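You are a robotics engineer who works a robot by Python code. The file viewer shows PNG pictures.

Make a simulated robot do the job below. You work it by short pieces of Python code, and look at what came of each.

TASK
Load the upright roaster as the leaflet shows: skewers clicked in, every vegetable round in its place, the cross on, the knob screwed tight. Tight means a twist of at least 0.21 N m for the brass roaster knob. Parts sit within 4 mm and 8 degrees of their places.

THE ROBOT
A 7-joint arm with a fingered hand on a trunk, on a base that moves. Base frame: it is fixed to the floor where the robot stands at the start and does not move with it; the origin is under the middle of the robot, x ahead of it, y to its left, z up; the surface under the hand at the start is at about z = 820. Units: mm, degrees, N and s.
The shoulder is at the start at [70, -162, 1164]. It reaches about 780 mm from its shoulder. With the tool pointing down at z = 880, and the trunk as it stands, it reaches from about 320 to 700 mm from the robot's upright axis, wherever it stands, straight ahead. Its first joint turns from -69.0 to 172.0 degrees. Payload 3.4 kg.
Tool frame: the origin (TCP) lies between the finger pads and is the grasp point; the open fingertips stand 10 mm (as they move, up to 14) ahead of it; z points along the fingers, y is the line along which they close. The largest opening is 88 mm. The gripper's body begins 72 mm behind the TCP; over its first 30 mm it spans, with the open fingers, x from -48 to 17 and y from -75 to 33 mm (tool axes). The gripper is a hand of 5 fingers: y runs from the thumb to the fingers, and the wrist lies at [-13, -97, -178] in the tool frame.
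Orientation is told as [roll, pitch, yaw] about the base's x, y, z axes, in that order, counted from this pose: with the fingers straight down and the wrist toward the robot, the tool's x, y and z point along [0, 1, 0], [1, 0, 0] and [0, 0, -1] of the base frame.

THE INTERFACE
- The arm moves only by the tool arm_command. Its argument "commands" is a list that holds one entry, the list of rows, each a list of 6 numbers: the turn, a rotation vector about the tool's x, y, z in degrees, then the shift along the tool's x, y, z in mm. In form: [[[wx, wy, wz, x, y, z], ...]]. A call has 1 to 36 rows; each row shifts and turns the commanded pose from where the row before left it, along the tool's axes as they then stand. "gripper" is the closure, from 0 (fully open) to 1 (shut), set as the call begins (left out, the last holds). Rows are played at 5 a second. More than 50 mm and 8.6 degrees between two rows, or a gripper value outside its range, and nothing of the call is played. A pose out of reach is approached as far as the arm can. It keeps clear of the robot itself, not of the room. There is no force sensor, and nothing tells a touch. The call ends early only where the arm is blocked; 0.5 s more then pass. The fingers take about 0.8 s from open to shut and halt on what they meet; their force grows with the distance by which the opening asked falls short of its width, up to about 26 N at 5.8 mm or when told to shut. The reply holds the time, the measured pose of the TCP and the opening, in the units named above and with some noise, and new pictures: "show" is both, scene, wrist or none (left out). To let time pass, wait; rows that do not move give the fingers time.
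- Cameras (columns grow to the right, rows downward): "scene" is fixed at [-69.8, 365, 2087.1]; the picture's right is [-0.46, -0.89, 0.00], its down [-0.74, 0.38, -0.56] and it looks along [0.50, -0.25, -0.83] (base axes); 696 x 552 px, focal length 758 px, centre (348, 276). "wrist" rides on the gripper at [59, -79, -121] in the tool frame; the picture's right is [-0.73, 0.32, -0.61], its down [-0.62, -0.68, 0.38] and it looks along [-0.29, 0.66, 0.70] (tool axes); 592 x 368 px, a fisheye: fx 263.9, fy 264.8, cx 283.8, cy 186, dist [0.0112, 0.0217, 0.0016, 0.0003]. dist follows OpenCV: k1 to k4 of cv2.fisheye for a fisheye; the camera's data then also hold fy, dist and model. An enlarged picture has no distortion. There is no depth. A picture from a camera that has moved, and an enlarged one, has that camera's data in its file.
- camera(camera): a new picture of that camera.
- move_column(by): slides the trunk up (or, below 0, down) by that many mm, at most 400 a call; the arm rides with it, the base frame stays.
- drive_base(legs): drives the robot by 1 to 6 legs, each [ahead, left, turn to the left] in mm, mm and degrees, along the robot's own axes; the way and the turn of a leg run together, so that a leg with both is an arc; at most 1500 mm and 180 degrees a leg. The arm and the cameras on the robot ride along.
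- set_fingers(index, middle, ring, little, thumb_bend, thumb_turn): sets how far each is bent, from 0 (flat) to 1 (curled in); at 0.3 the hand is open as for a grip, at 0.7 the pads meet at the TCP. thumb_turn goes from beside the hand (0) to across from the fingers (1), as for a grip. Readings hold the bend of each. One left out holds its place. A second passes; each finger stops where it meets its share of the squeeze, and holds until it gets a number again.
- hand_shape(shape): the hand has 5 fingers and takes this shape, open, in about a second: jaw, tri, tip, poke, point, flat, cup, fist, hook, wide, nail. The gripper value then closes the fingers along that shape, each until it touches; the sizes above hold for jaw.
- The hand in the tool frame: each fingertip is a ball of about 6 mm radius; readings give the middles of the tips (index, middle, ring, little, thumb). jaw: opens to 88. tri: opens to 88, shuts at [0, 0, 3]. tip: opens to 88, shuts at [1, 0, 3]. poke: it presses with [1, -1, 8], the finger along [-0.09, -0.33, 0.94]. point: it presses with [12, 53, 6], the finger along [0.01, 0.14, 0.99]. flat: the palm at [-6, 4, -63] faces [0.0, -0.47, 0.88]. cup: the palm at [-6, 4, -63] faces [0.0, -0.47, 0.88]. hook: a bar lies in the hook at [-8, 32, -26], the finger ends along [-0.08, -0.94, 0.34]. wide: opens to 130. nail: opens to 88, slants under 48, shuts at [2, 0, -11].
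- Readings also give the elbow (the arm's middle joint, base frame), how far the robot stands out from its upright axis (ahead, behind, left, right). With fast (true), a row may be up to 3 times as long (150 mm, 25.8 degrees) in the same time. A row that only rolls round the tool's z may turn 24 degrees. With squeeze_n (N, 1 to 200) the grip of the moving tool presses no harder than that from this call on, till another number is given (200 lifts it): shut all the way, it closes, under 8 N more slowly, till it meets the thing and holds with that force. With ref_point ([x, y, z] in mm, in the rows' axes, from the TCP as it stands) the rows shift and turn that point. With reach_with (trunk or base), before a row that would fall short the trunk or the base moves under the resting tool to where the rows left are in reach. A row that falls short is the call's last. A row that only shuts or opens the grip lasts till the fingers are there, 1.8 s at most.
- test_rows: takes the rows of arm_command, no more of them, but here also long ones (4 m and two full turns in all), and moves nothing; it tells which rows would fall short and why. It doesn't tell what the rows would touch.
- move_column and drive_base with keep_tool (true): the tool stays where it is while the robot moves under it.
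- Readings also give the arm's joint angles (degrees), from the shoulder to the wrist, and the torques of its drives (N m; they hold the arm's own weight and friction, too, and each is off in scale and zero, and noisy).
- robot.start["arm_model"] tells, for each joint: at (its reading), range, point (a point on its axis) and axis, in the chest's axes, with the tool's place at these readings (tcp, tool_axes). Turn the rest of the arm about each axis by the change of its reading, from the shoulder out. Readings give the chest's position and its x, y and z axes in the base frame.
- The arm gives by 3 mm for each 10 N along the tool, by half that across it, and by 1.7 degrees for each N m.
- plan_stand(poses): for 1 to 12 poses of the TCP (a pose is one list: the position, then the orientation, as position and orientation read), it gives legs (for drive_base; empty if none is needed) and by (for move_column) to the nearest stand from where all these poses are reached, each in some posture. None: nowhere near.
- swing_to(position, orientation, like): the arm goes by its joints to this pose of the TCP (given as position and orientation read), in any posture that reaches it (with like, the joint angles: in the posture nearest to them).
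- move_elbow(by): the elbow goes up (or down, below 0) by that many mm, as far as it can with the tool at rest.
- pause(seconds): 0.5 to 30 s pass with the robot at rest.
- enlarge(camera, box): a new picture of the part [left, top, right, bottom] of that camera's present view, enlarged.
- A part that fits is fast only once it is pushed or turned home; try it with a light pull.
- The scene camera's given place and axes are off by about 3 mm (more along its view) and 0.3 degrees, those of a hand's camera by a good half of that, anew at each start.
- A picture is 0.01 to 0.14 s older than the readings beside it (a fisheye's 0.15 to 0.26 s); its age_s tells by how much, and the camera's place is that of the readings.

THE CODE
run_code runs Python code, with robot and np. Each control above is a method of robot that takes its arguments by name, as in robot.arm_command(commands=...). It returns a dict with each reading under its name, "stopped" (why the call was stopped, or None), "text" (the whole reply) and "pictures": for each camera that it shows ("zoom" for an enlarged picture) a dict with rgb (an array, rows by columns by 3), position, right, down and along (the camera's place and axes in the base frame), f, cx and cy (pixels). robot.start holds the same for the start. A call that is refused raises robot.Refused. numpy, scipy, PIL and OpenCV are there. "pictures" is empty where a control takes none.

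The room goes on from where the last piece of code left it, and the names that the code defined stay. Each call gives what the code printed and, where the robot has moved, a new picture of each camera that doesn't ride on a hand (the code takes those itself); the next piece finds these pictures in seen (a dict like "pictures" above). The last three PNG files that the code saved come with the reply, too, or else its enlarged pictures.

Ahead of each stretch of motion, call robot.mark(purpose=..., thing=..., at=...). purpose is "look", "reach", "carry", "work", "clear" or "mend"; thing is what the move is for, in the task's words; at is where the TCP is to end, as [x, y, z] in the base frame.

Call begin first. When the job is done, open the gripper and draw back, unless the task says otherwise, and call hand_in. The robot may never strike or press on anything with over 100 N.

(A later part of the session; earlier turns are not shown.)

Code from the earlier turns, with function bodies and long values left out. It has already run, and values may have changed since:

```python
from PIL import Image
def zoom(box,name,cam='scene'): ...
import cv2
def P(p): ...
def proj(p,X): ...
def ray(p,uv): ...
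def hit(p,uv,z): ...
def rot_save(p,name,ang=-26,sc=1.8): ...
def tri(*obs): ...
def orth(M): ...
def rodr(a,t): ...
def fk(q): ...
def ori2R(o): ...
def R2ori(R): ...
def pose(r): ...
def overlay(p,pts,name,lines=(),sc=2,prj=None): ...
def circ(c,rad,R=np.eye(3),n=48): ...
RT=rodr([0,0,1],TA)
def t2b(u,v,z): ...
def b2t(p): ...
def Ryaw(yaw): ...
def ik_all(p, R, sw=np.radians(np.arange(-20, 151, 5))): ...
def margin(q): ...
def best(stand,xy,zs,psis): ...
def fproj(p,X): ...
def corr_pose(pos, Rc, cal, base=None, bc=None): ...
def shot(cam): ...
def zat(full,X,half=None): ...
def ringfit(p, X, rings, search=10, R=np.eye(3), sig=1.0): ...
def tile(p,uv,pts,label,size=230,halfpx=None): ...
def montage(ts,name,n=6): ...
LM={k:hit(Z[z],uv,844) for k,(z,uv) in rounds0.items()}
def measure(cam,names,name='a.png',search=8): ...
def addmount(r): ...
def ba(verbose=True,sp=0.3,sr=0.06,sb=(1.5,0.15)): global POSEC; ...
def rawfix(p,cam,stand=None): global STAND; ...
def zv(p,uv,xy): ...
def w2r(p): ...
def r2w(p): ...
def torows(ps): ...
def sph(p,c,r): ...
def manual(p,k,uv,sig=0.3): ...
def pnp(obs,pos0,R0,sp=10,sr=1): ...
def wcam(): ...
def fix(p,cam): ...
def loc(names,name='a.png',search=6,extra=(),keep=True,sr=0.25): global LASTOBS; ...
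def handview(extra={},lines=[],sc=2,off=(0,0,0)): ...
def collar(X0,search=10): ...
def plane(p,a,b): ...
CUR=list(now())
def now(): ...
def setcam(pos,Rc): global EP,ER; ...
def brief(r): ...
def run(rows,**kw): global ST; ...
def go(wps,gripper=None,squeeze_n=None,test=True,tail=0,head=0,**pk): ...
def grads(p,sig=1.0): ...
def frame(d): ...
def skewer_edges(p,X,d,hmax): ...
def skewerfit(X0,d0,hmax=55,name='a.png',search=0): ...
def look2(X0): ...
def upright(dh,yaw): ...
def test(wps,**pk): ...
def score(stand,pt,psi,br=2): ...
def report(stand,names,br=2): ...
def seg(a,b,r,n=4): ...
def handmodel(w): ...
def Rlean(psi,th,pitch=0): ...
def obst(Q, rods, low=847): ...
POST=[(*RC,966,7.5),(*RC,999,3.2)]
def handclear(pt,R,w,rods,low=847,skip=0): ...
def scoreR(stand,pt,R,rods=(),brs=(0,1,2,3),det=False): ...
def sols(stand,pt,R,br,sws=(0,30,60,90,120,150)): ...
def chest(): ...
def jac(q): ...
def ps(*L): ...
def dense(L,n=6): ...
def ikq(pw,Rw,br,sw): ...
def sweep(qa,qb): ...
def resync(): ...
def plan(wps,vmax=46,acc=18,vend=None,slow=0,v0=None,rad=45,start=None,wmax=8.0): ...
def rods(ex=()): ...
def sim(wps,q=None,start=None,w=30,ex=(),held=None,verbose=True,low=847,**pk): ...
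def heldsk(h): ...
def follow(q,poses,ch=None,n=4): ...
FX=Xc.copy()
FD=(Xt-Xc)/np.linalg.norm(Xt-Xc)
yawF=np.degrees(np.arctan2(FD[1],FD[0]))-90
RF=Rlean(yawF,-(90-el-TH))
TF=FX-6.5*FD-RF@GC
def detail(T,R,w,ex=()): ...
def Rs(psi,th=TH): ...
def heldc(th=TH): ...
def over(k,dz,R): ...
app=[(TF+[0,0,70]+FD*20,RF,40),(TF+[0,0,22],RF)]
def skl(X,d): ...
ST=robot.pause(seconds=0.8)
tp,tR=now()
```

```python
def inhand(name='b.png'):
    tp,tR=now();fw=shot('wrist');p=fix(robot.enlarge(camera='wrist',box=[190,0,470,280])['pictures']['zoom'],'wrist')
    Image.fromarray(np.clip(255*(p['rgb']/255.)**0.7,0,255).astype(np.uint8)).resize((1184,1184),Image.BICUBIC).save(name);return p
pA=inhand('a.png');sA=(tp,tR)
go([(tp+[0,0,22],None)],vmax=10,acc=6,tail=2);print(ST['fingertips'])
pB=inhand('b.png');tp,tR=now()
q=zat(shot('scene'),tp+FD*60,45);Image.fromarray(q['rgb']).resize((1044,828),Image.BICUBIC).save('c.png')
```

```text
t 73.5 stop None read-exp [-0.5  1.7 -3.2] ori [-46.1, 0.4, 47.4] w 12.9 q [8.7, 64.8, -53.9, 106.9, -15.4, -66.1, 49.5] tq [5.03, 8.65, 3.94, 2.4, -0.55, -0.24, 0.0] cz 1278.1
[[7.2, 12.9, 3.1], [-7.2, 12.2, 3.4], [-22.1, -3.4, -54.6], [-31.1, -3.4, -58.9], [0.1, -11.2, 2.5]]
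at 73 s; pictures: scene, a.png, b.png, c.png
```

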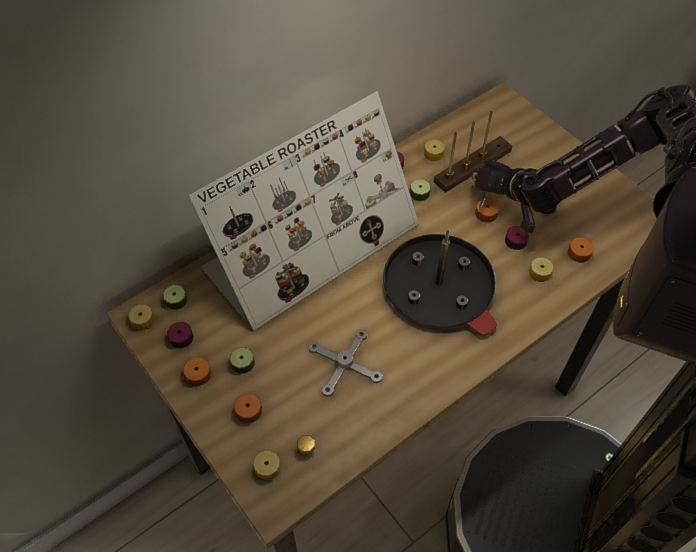

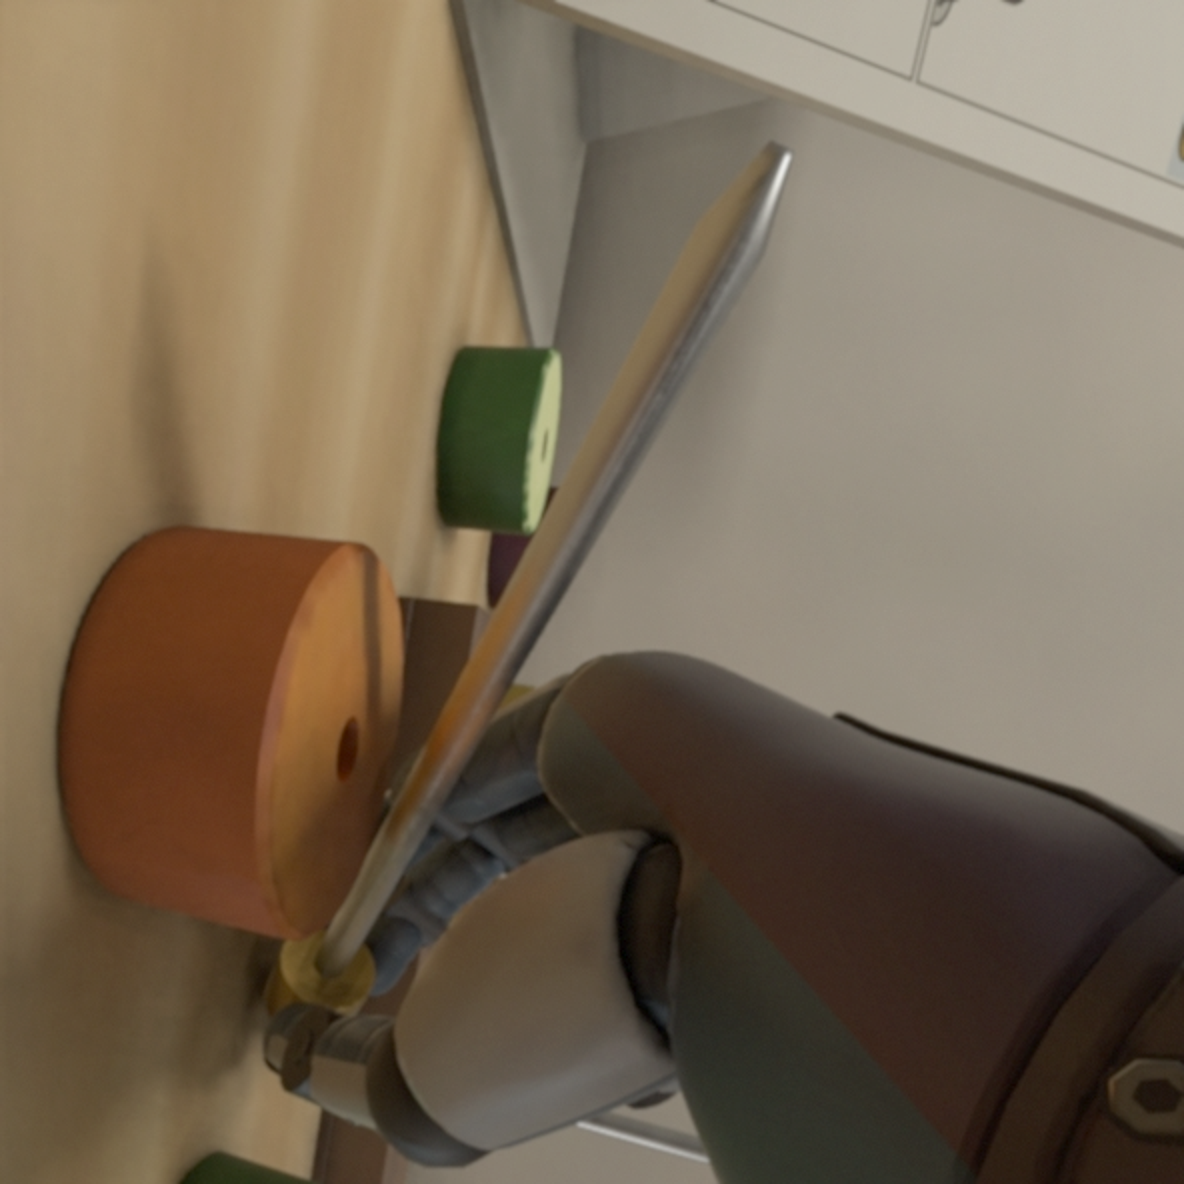

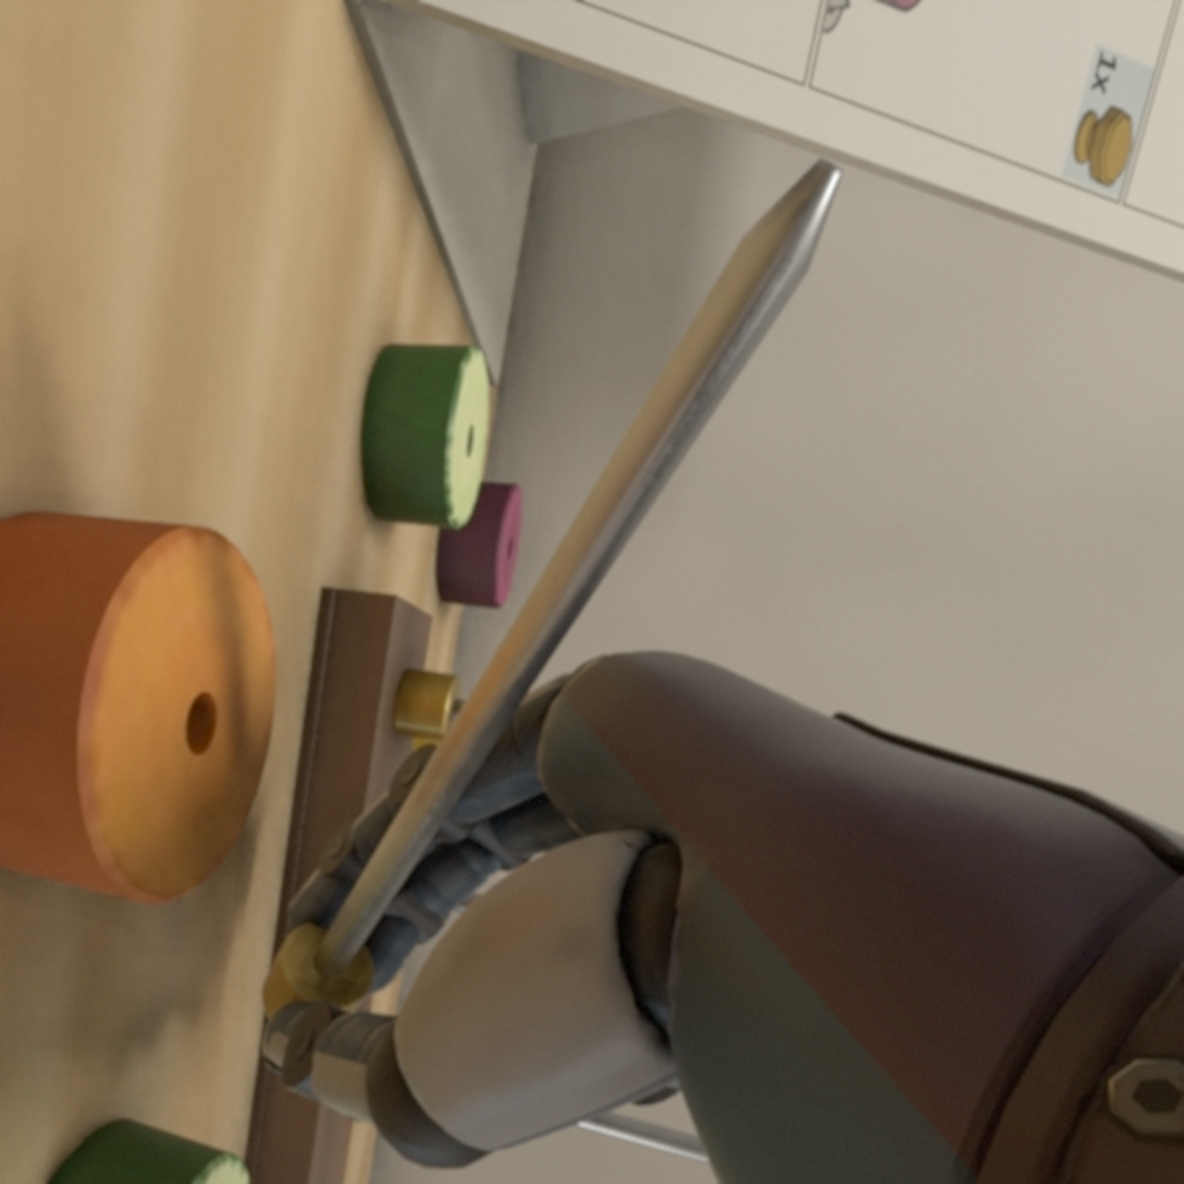

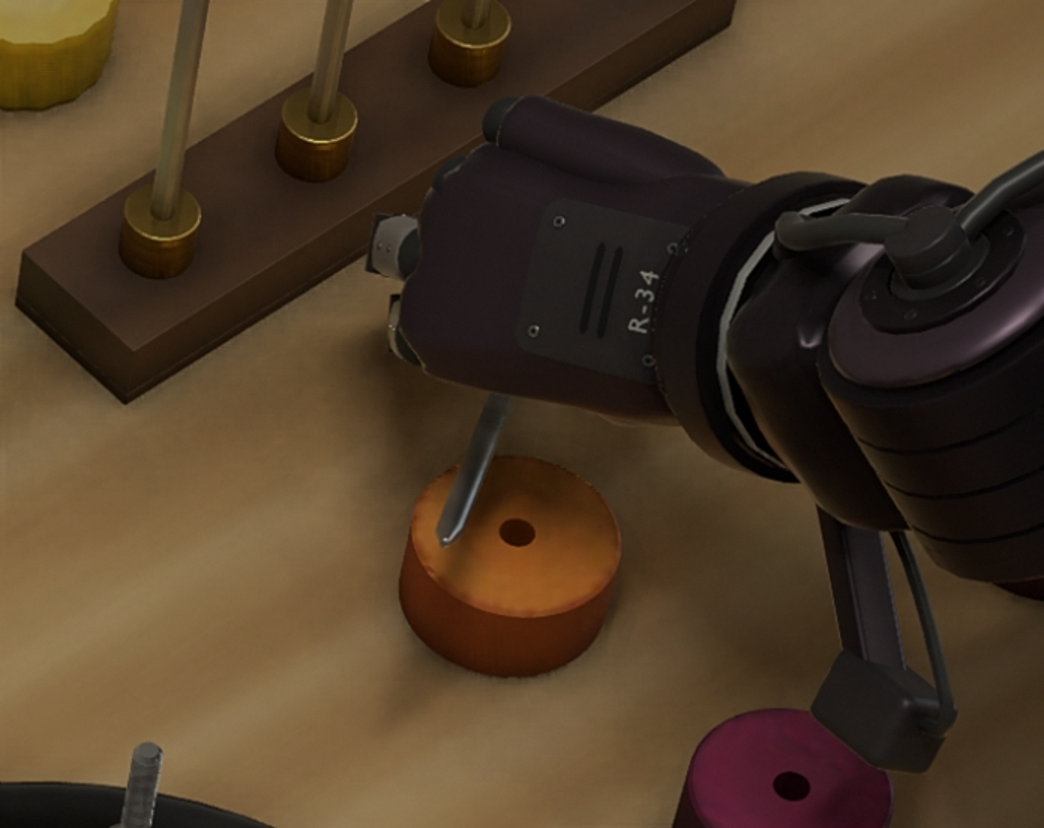

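```python
def along(p,uv,Xc,L=121.5,far=True):
    o,d=ray(p,uv);b=d@(Xc-o);h=np.sqrt(max(0,L*L-(np.linalg.norm(Xc-o)**2-b*b)));return o+d*(b-h),o+d*(b+h)
for p_,(P0,R0),tipuv in ((pA,sA,(783/2,147/2)),(pB,(tp,tR),(832/2,164/2))):
    o,d=ray(p_,(327/2,968/2));ot=R0.T@(o-P0);dt=R0.T@d
    for yy in (0.5,1.5,2.5):
        c=ot+dt*(yy-ot[1])/dt[1];print(yy,c,[R0.T@(x-P0) for x in along(p_,tipuv,P0+R0@c)])
Xt,e=tri((pB,(832/2,164/2)),(q,(445/1.5,541/1.5)));print(tR.T@(Xt-tp),e)
```

```text
0.5 [ 4.   0.5 -5.3] [array([  51.4,   -9.8, -116.8]), array([  47.2,   29.1, -115.2])]
1.5 [ 3.3  1.5 -3.8] [array([  49.2,    9.9, -116. ]), array([  49.1,   11.7, -115.9])]
2.5 [ 2.6  2.5 -2.3] [array([  49. ,   11.9, -115.9]), array([  49. ,   11.9, -115.9])]
0.5 [ 4.   0.5 -5.3] [array([  48.5,   -8.1, -118.1]), array([  43.5,   25.6, -117.5])]
1.5 [ 3.3  1.5 -3.8] [array([  45.8,    9.9, -117.8]), array([  45.8,    9.9, -117.8])]
2.5 [ 2.6  2.5 -2.3] [array([  45.7,   11. , -117.7]), array([  45.7,   11. , -117.7])]
[  47.6   10.1 -117.9] [1.79, 1.79]
at 73 s; pictures: none, as the robot has not moved
```

```python
Ch=np.array([3.3,1.5,-3.8]);dh=np.array([0.335,0.07,-0.94]);dh/=np.linalg.norm(dh)
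def Rup(dh,psi):
    R=Rs(psi,20);d=R@dh;ax=np.cross(d,[0,0,1.]);s=np.linalg.norm(ax);return rodr(ax/s,np.arcsin(s))@R
def overC(k,dz,R): return LM['s'+k]+[0,0,25+dz]-R@Ch
R=Rup(dh,16)
wp=[(tp+[-15,5,30],Rlean(yawF-5,-32),25),(t2b(585,-465,903),Rs(20,0),50),(t2b(492,-372,898),R,40),(overC('S',24,R),R,15),(overC('S',7,R),R)]
q2,s2=sim(wp,held=heldc(21),vmax=36,acc=12,wmax=8,w=14,low=840)
sim([(overC('S',-16,R),R)],q2,s2,w=14,low=830)
robot.mark(purpose='carry',thing='skewer',at=[float(a) for a in overC('S',-12,R)])
go(wp,vmax=36,acc=12,wmax=8,tail=2);print(ST['fingertips'])
loc(['sW','sN','sE','c0','c1','c2','c3','G2','O2','G3','P4'],search=10)
tp,tR=now();S_=LM['sS']
p,q=handview({},skl(tp+tR@Ch,tR@dh)+[circ(S_,10.8),circ(S_,4.2)],sc=2);
```

```text
rows 15 qend [  3.  46. -51. 129.  -9. -65.  89.] minmargin 8 j4 maxdq 8 elbow [ 392. -644. 1050.] arm clr 136
   hand [20, 30, 43, 53, 56, 58, 60, 60, 59, 57, 55, 46, 25, 17, 17]
   held [10, 19, 28, 34, 36, 38, 40, 40, 39, 38, 36, 33, 30, 20, 12]
rows 2 qend [  2.  45. -52. 124. -11. -61.  90.] minmargin 18 j4 maxdq 2 elbow [ 386. -641. 1045.] arm clr 122
   hand [17, 17]
t 77.4 stop None read-exp [-1.5  1.5 -2.9] ori [19.8, -4.1, 26.3] w 13.6 q [3.5, 46.0, -52.9, 127.9, -9.7, -64.9, 90.2] tq [3.97, 4.96, 2.85, 4.74, -0.42, 0.34, -0.01] cz 1277.8
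[[7.2, 12.9, 3.1], [-8.0, 10.7, 3.3], [-20.5, -2.9, -54.1], [-31.1, -3.4, -58.9], [0.1, -11.2, 2.5]]
  n 5 max res 0.42 true tcp [ 531.89 -187.42  868.19] [20.04 -4.4  26.41] vs expected [ 1.1   3.35 -5.03] EP [-0.01  0.08 -1.11]
at 77 s; pictures: scene, a.png, b.png, c.png
```

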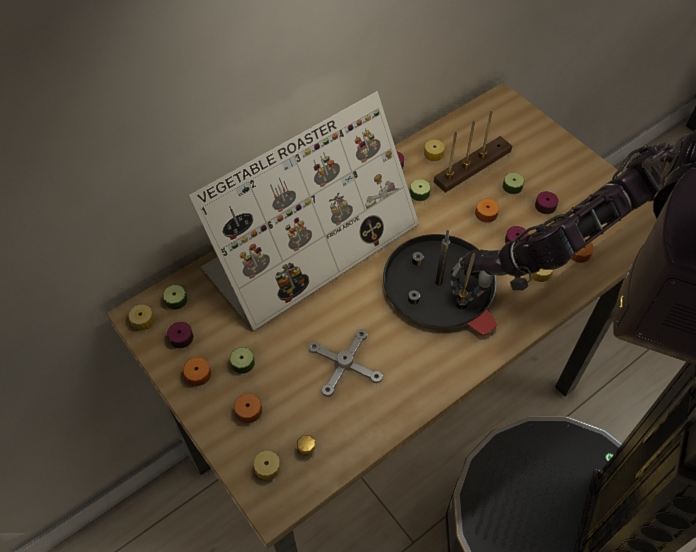

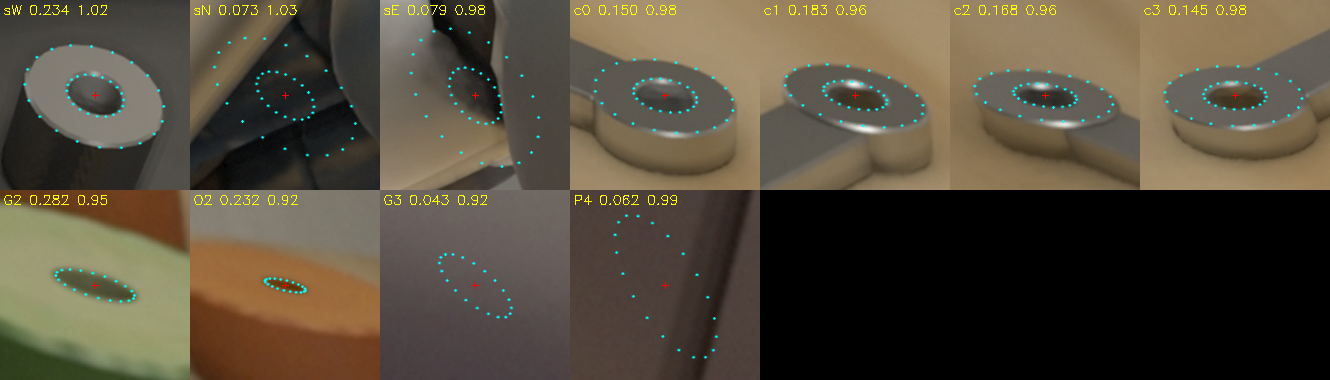

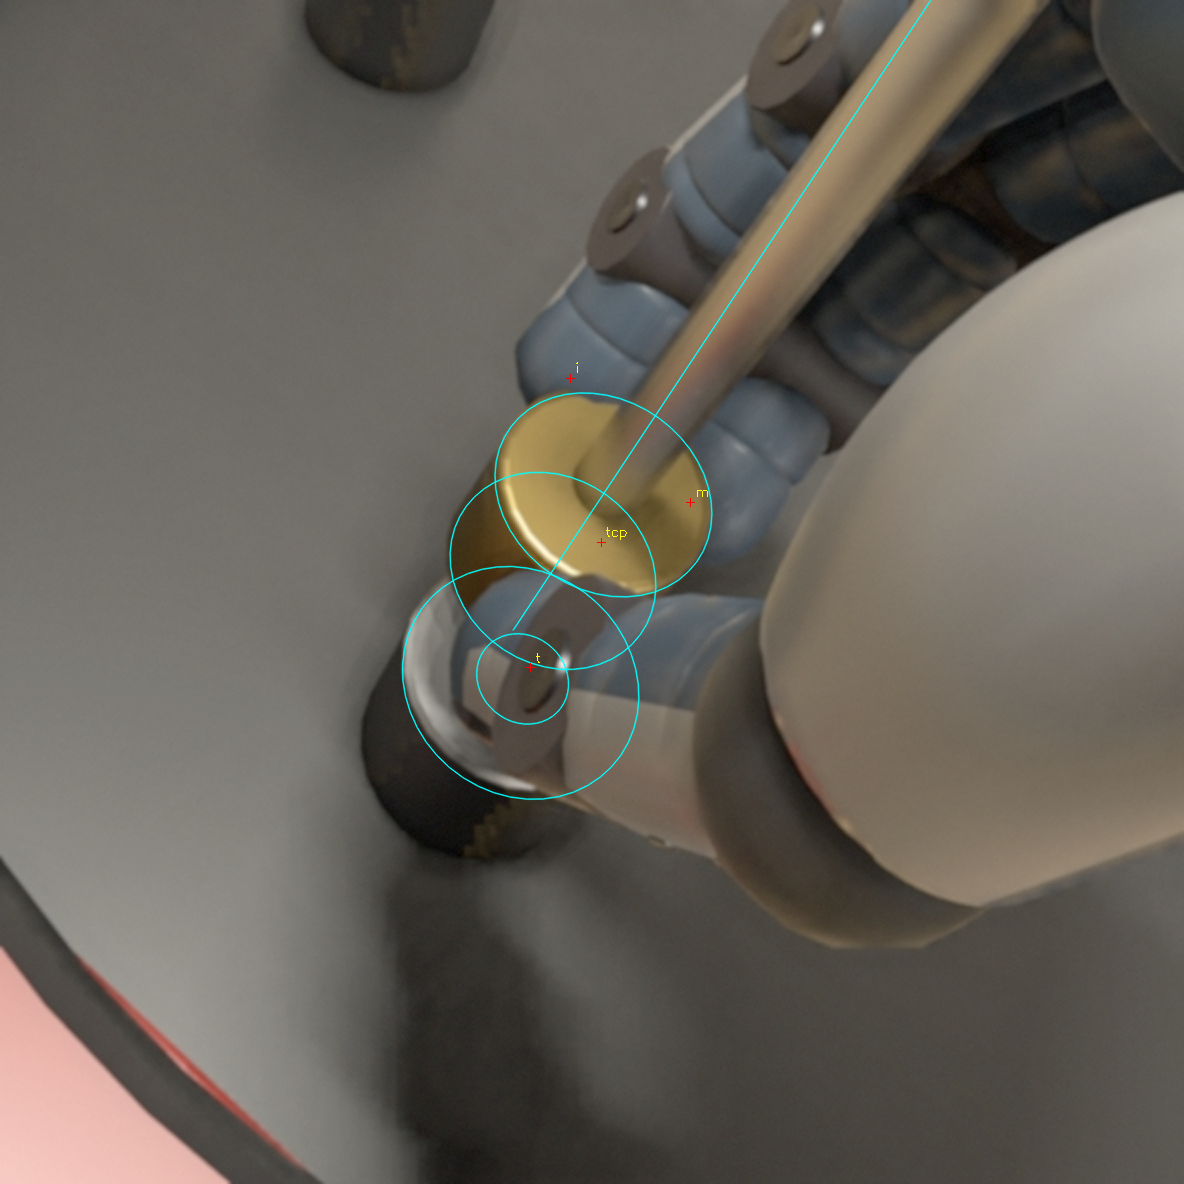

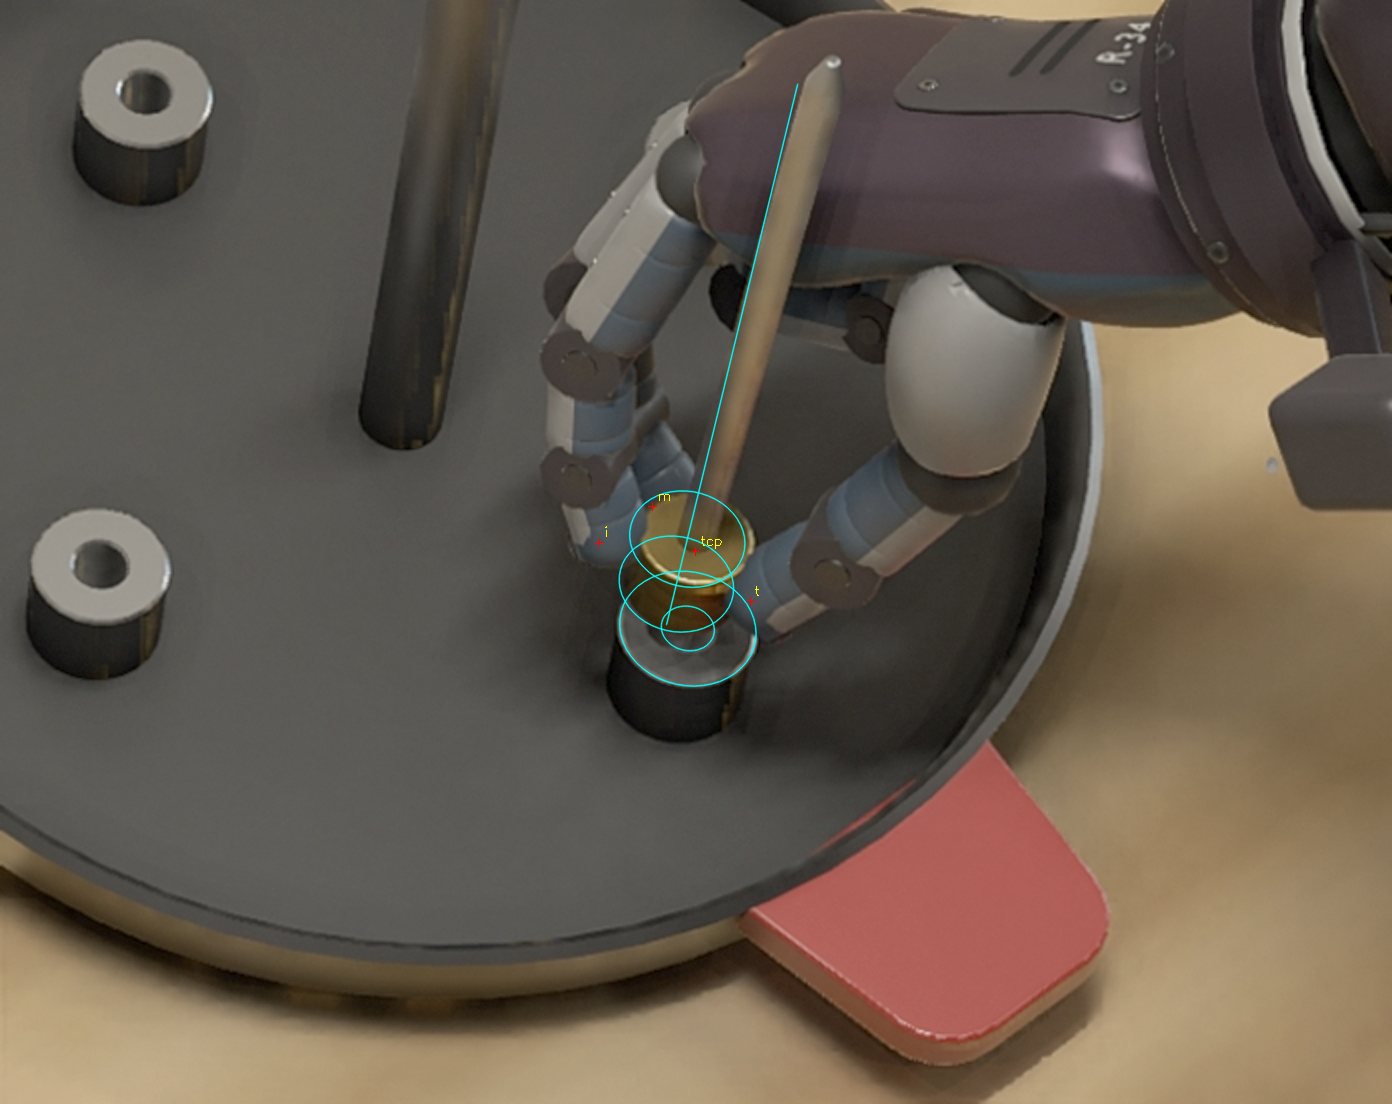

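```python
def arcfit(p,X,rad,a0,a1,search=2.0,R=np.eye(3),sig=1.2):
    # fit part of a ring; angles in the picture, degrees clockwise from the right
    gx,gy=grads(p,sig);uv=proj(p,circ(X,rad,R,181))[:-1];c0=proj(p,X);t=np.roll(uv,-1,0)-np.roll(uv,1,0);t/=np.linalg.norm(t,axis=1)[:,None];N=np.stack([t[:,1],-t[:,0]],1)
    an=np.degrees(np.arctan2(*(uv-c0).T[::-1]));k=((an-a0)%360)<=((a1-a0)%360 or 360);uv=uv[k];N=N[k]
    ppm=p['f']/((X-p['position'])@p['along']);g=np.arange(-search*ppm,search*ppm,0.25);sh=np.stack(np.meshgrid(g,g),-1).reshape(-1,2);best=(-1,None)
    for c in np.array_split(sh,len(sh)//20000+1):
        U=(uv[None]+c[:,None]).astype(np.float32);v=(np.linalg.norm(cv2.remap(gx,U[...,0],U[...,1],1)*N[None,:,0,None]+cv2.remap(gy,U[...,0],U[...,1],1)*N[None,:,1,None],axis=-1)**0.6).mean(1)
        if v.max()>best[0]: best=(v.max(),c[np.argmax(v)])
    return c0+best[1],best[0],1,uv+best[1]
fw=shot('wrist');a=zat(fw,S_);r_=arcfit(a,S_,10.9,95,235);ts=[tile(a,r_[0],r_[3],'sS',330,130)]
loc(['sW','c0','c1','c2','c3','G2','O2'],search=3,extra=[manual(a,'sS',r_[0])],keep=False)
tp,tR=now();X0=tp+tR@Ch
fw=shot('wrist');fs=shot('scene');a=zat(fw,X0);b=zat(fs,X0)
ra=arcfit(a,X0,8.95,0,360,3);rb=arcfit(b,X0,8.95,330,270,4);ts+=[tile(a,ra[0],ra[3],'w',330,130),tile(b,rb[0],rb[3],'s',330,60)]
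Xc,e=tri((a,ra[0]),(b,rb[0]));print(Xc,e,Xc-S_,tR.T@(Xc-tp));montage(ts,'a.png')
pB=inhand('b.png')
```

```text
n 7 max res 0.42 true tcp [ 531.16 -187.87  868.2 ] [20.   -4.51 26.34] vs expected [-0.73 -0.45  0.01] EP [-0.74 -0.37 -1.1 ]
[ 530.9 -186.   874.9] [0.01, 0.01] [-0.1  2.6 28.9] [ 3.9  1.1 -5.7]
at 77 s; pictures: a.png, b.png
```

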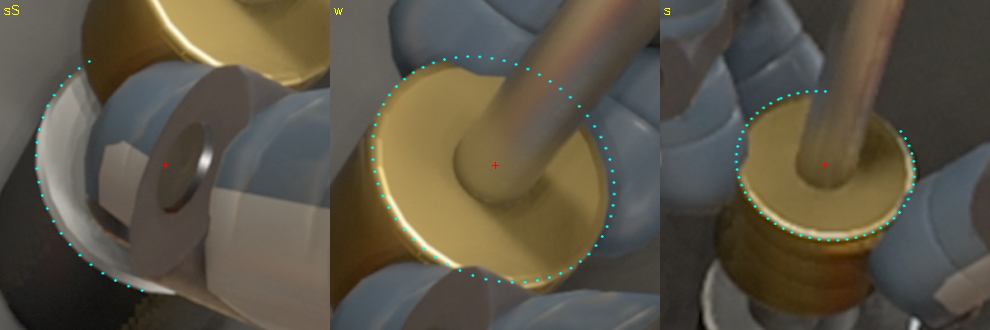

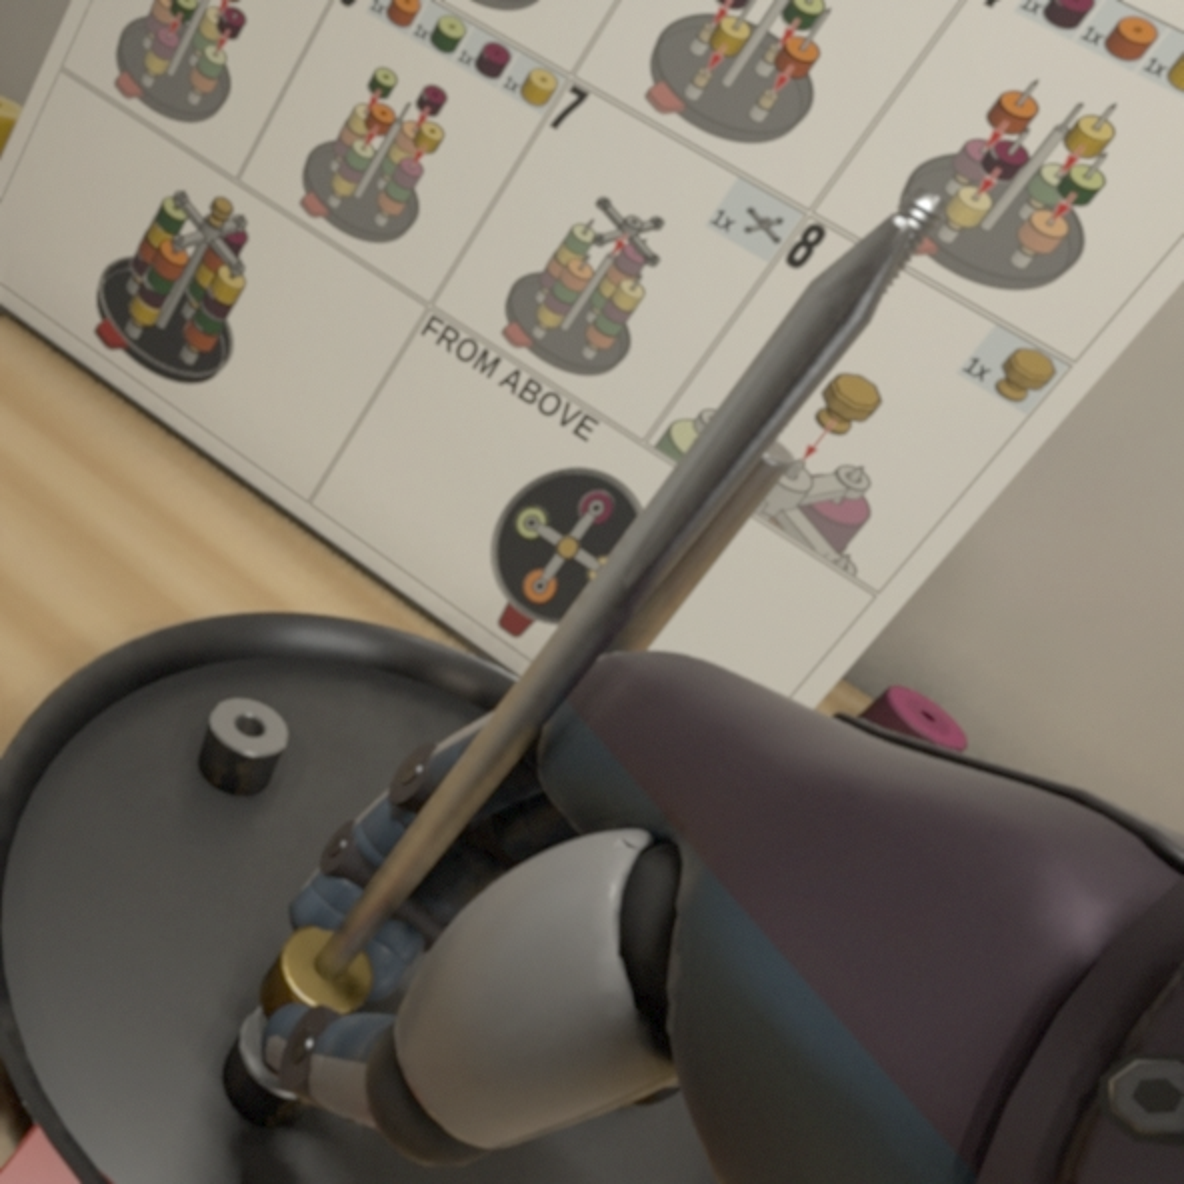

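```python
Xt,e=tri((pB,(907/2,213/2)),(q,(833/2,63/2)));print(Xt,e,np.linalg.norm(Xt-Xc));d=(Xt-Xc)/np.linalg.norm(Xt-Xc);print(d*100,'pin end',Xc-25*d-S_)
Xc2=Xt-121.5*d;print(Xc2-S_)
dh=tR.T@d;Ch=tR.T@(Xc-tp);print(Ch,dh*100)
ax=np.cross(d,[0,0,1.]);R=rodr(ax/np.linalg.norm(ax),np.arcsin(np.linalg.norm(ax)))@tR
print(R2ori(R),overC('S',3,R)-tp,handclear(b2t(overC('S',-12,R)),RT.T@R,14,POST,830,18))
```

```text
[ 531.9 -192.3  994.9] [0.56, 0.56] 120.08962993942615
[ 0.8 -5.2 99.9] pin end [-0.3  3.9  4. ]
[-0.1  2.7 27.5]
[ 3.9  1.1 -5.7] [ 29.4   6.3 -95.4]
[17.1 -3.6 26.5] [ 0.2 -2.9 -0.8] 15.850460456259604
at 77 s; pictures: none, as the robot has not moved
```

```python
def state(k,names,arc=(95,235),name='a.png',search=3):
    global Xc,Ch
    S_=LM['s'+k];fw=shot('wrist');a=zat(fw,S_);ts=[];ex=[]
    if arc: r_=arcfit(a,S_,10.9,*arc,search);ts=[tile(a,r_[0],r_[3],'s'+k,400,150)];ex=[manual(a,'s'+k,r_[0])]
    loc(names,search=search,extra=ex,keep=False,name='c.png')
    tp,tR=now();X0=tp+tR@Ch;fw=shot('wrist');fs=shot('scene');a=zat(fw,X0);b=zat(fs,X0,25);F=frame(tR@dh)
    ra=arcfit(a,X0,8.8,0,360,3,F);rb=arcfit(b,X0,8.9,330,270,4,F);ts+=[tile(a,ra[0],ra[3],'w',400,150),tile(b,rb[0],rb[3],'s',400,110)]
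    Xc,e=tri((a,ra[0]),(b,rb[0]));zs=zv(b,rb[0],S_);zw=zv(a,ra[0],S_)
    with np.printoptions(precision=2): print('collar-socket',Xc-S_,e,'in hand',tR.T@(Xc-tp),'if on axis: scene h %.2f off %.2f, wrist h %.2f off %.2f'%(zs[0]-S_[2],zs[1],zw[0]-S_[2],zw[1]))
    montage(ts,name)
robot.mark(purpose='work',thing='skewer',at=[float(a) for a in overC('S',-12,R)])
go([(overC('S',3,R),R,1),(overC('S',-4.5,R),R)],vmax=3.5,acc=4,tail=1)
state('S',['sW','c0','c1','c2','c3','G2','O2'])
```

```text
t 79.0 stop None read-exp [ 1.5  0.  -1.1] ori [16.5, -3.1, 26.6] w 13.0 q [4.4, 44.9, -53.8, 127.0, -9.1, -68.0, 87.9] tq [4.03, 4.39, 2.79, 4.65, -0.43, 0.27, 0.0] cz 1277.8
  n 5 max res 0.41 true tcp [ 531.38 -191.99  860.85] [16.63 -3.38 26.5 ] vs expected [ 0.04 -1.18  0.99] EP [-2.22 -1.59  0.95]
collar-socket [-0.37 -0.88 21.17] [0.08, 0.08] in hand [ 4.25  0.83 -5.28] if on axis: scene h 21.52 off 0.93, wrist h 20.50 off 0.80
at 79 s; pictures: scene, c.png, a.png
```

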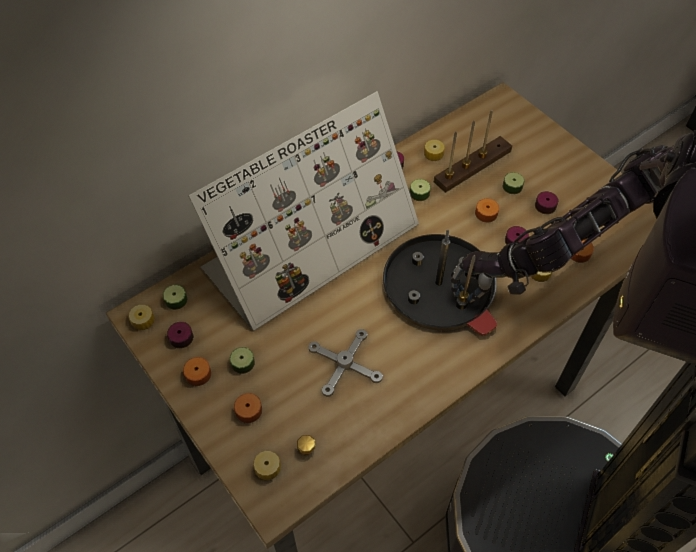

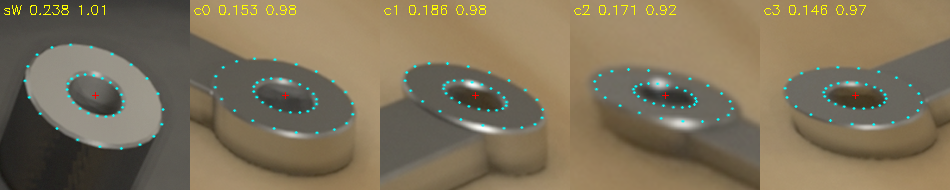

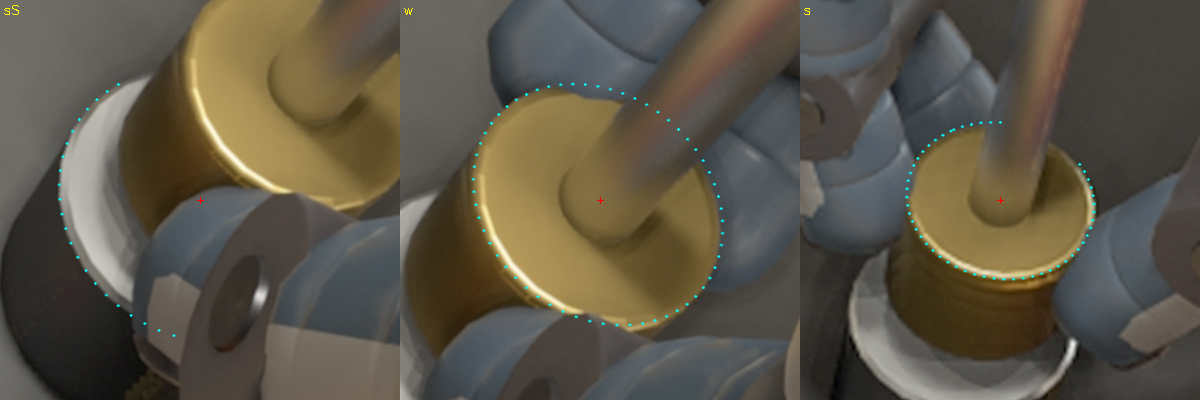

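```python
tp,tR=now()
go([(tp+[0.4,0.7,-9.5],R)],vmax=3.5,acc=4,tail=1)
state('S',['sW','c0','c1','c2','c3','G2','O2'],search=4);print(ST['fingertips'])
```

```text
t 80.2 stop None read-exp [-0.9 -0.6  4.5] ori [17.3, -3.7, 26.3] w 14.3 q [3.5, 44.8, -53.6, 125.4, -10.3, -65.5, 88.9] tq [1.36, 4.47, 0.88, 2.93, 0.32, 0.1, -0.05] cz 1278.2
  n 3 max res 0.10 true tcp [ 531.1  -191.4   855.51] [17.12 -3.76 26.29] vs expected [-0.68 -0.12  4.15] EP [-2.   -1.1   0.61]
collar-socket [-0.34  0.17 15.44] [0.04, 0.04] in hand [ 4.44  1.33 -4.76] if on axis: scene h 14.83 off 0.12, wrist h 15.10 off 0.24
[[7.3, 12.8, 2.8], [-6.4, 11.1, 2.2], [-20.5, -2.9, -54.1], [-31.1, -3.4, -58.9], [1.3, -11.0, 1.8]]
at 80 s; pictures: scene, c.png, a.png
```

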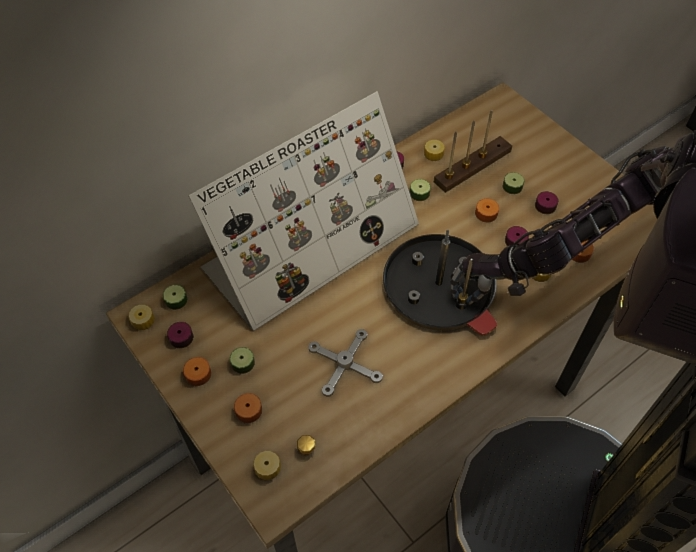

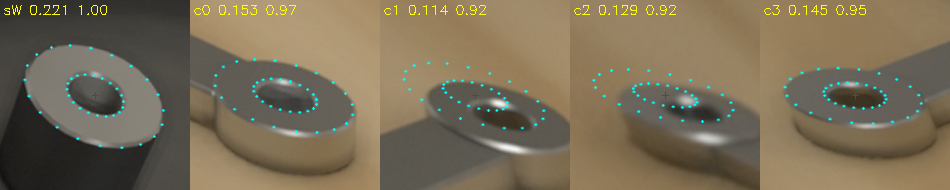

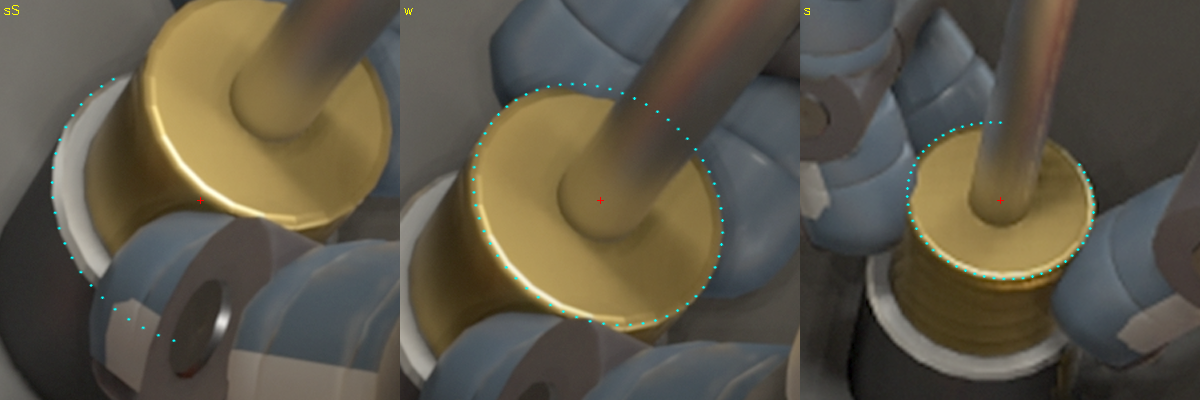

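```python
true0=now()[0].copy();CUR[0]=CUR[0]-np.array([-0.68,-0.12,4.15])
go([(true0+[0,0,3.2],R)],vmax=4,acc=4,gripper=0.79,tail=2)
state('S',['sW','c0','c1','c2','c3','G2','O2'],search=4);print(ST['fingertips'])
b=zat(shot('scene'),S_+[0,0,8],14);Image.fromarray(np.clip(255*(b['rgb']/255.)**0.6,0,255).astype(np.uint8)).save('b.png')
```

```text
t 81.3 stop None read-exp [-0.9 -0.5  1. ] ori [17.3, -3.4, 26.9] w 17.7 q [3.8, 45.2, -53.4, 126.4, -9.5, -66.0, 88.3] tq [4.19, 3.81, 2.6, 4.77, -0.33, 0.21, -0.04] cz 1278.1
  n 5 max res 0.38 true tcp [ 530.32 -191.7   859.97] [17.33 -3.41 26.77] vs expected [-0.77 -0.3   1.26] EP [-1.88 -0.9   0.87]
collar-socket [-0.16 -0.04 14.93] [0.04, 0.04] in hand [ 2.62  1.91 -0.07] if on axis: scene h 14.74 off 0.16, wrist h 14.75 off 0.02
[[8.1, 15.1, 3.0], [-7.3, 12.2, 3.1], [-20.5, -2.9, -54.1], [-31.1, -3.4, -58.9], [0.2, -13.3, 2.8]]
at 81 s; pictures: scene, c.png, a.png, b.png
```

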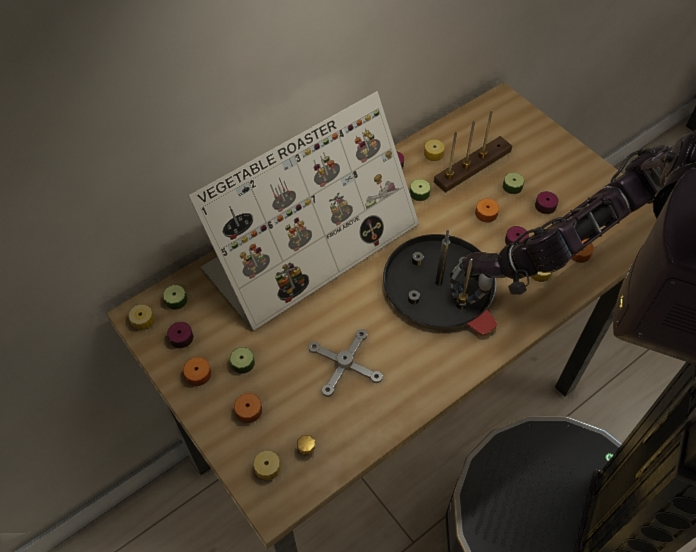

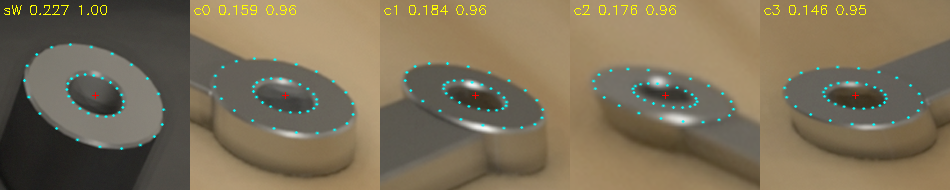

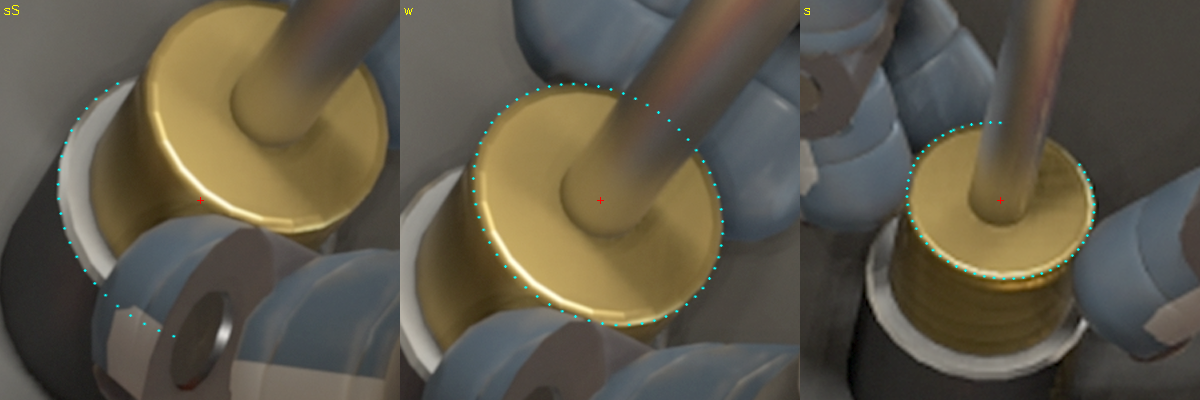

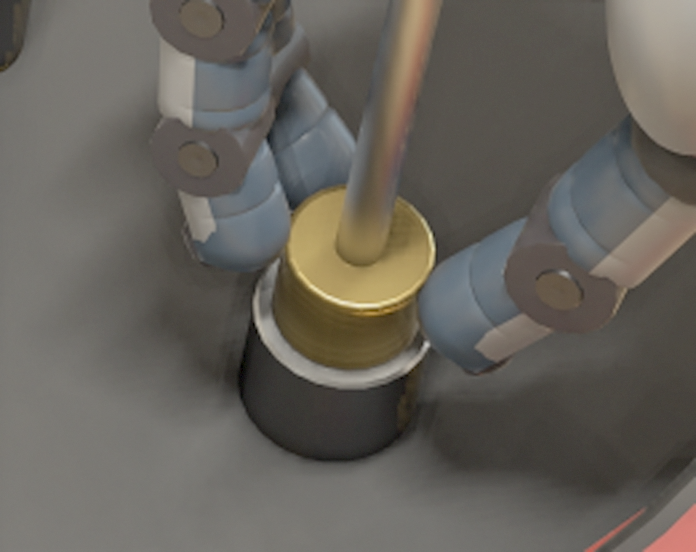

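```python
tp,tR=now();sh=np.array([0,0,-1.0])+tR@[0.8,1.2,0]
go([(tp+sh,None)],gripper=0.872,tail=2)
tp,tR=now()
go([(tp+[0,0,-7],None)],vmax=4,acc=6)
cmd=now()[0].copy()
state('S',['sW','c0','c1','c2','c3','G2','O2'],search=5);print(ST['fingertips'])
b=zat(shot('scene'),S_+[0,0,8],14);Image.fromarray(np.clip(255*(b['rgb']/255.)**0.6,0,255).astype(np.uint8)).save('b.png')
```

```text
t 82.4 stop None read-exp [-0.2 -0.6 -0.6] ori [17.3, -3.5, 27.0] w 11.7 q [3.9, 45.0, -53.4, 126.2, -9.4, -66.0, 88.1] tq [4.98, 4.72, 3.17, 4.36, -0.49, 0.43, 0.05] cz 1278.2
t 83.4 stop None read-exp [-0.7  0.5  3.9] ori [17.3, -3.5, 27.0] w 15.0 q [3.9, 44.7, -53.4, 125.6, -9.5, -65.5, 88.0] tq [1.56, 4.64, 1.11, 0.87, 0.15, -0.42, -0.11] cz 1278.3
  n 3 max res 0.15 true tcp [ 530.47 -190.38  858.13] [17.19 -3.49 26.74] vs expected [-0.56  0.11  5.85] EP [-1.73 -1.28  2.83]
collar-socket [-0.34  0.16 15.29] [0.0, 0.0] in hand [ 2.47  1.25 -2.47] if on axis: scene h 14.76 off 0.12, wrist h 14.88 off 0.23
[[7.4, 12.1, 3.1], [-7.8, 11.1, 2.4], [-20.7, -4.8, -55.6], [-31.7, -4.8, -58.8], [0.7, -11.4, 1.1]]
at 83 s; pictures: scene, c.png, a.png, b.png
```

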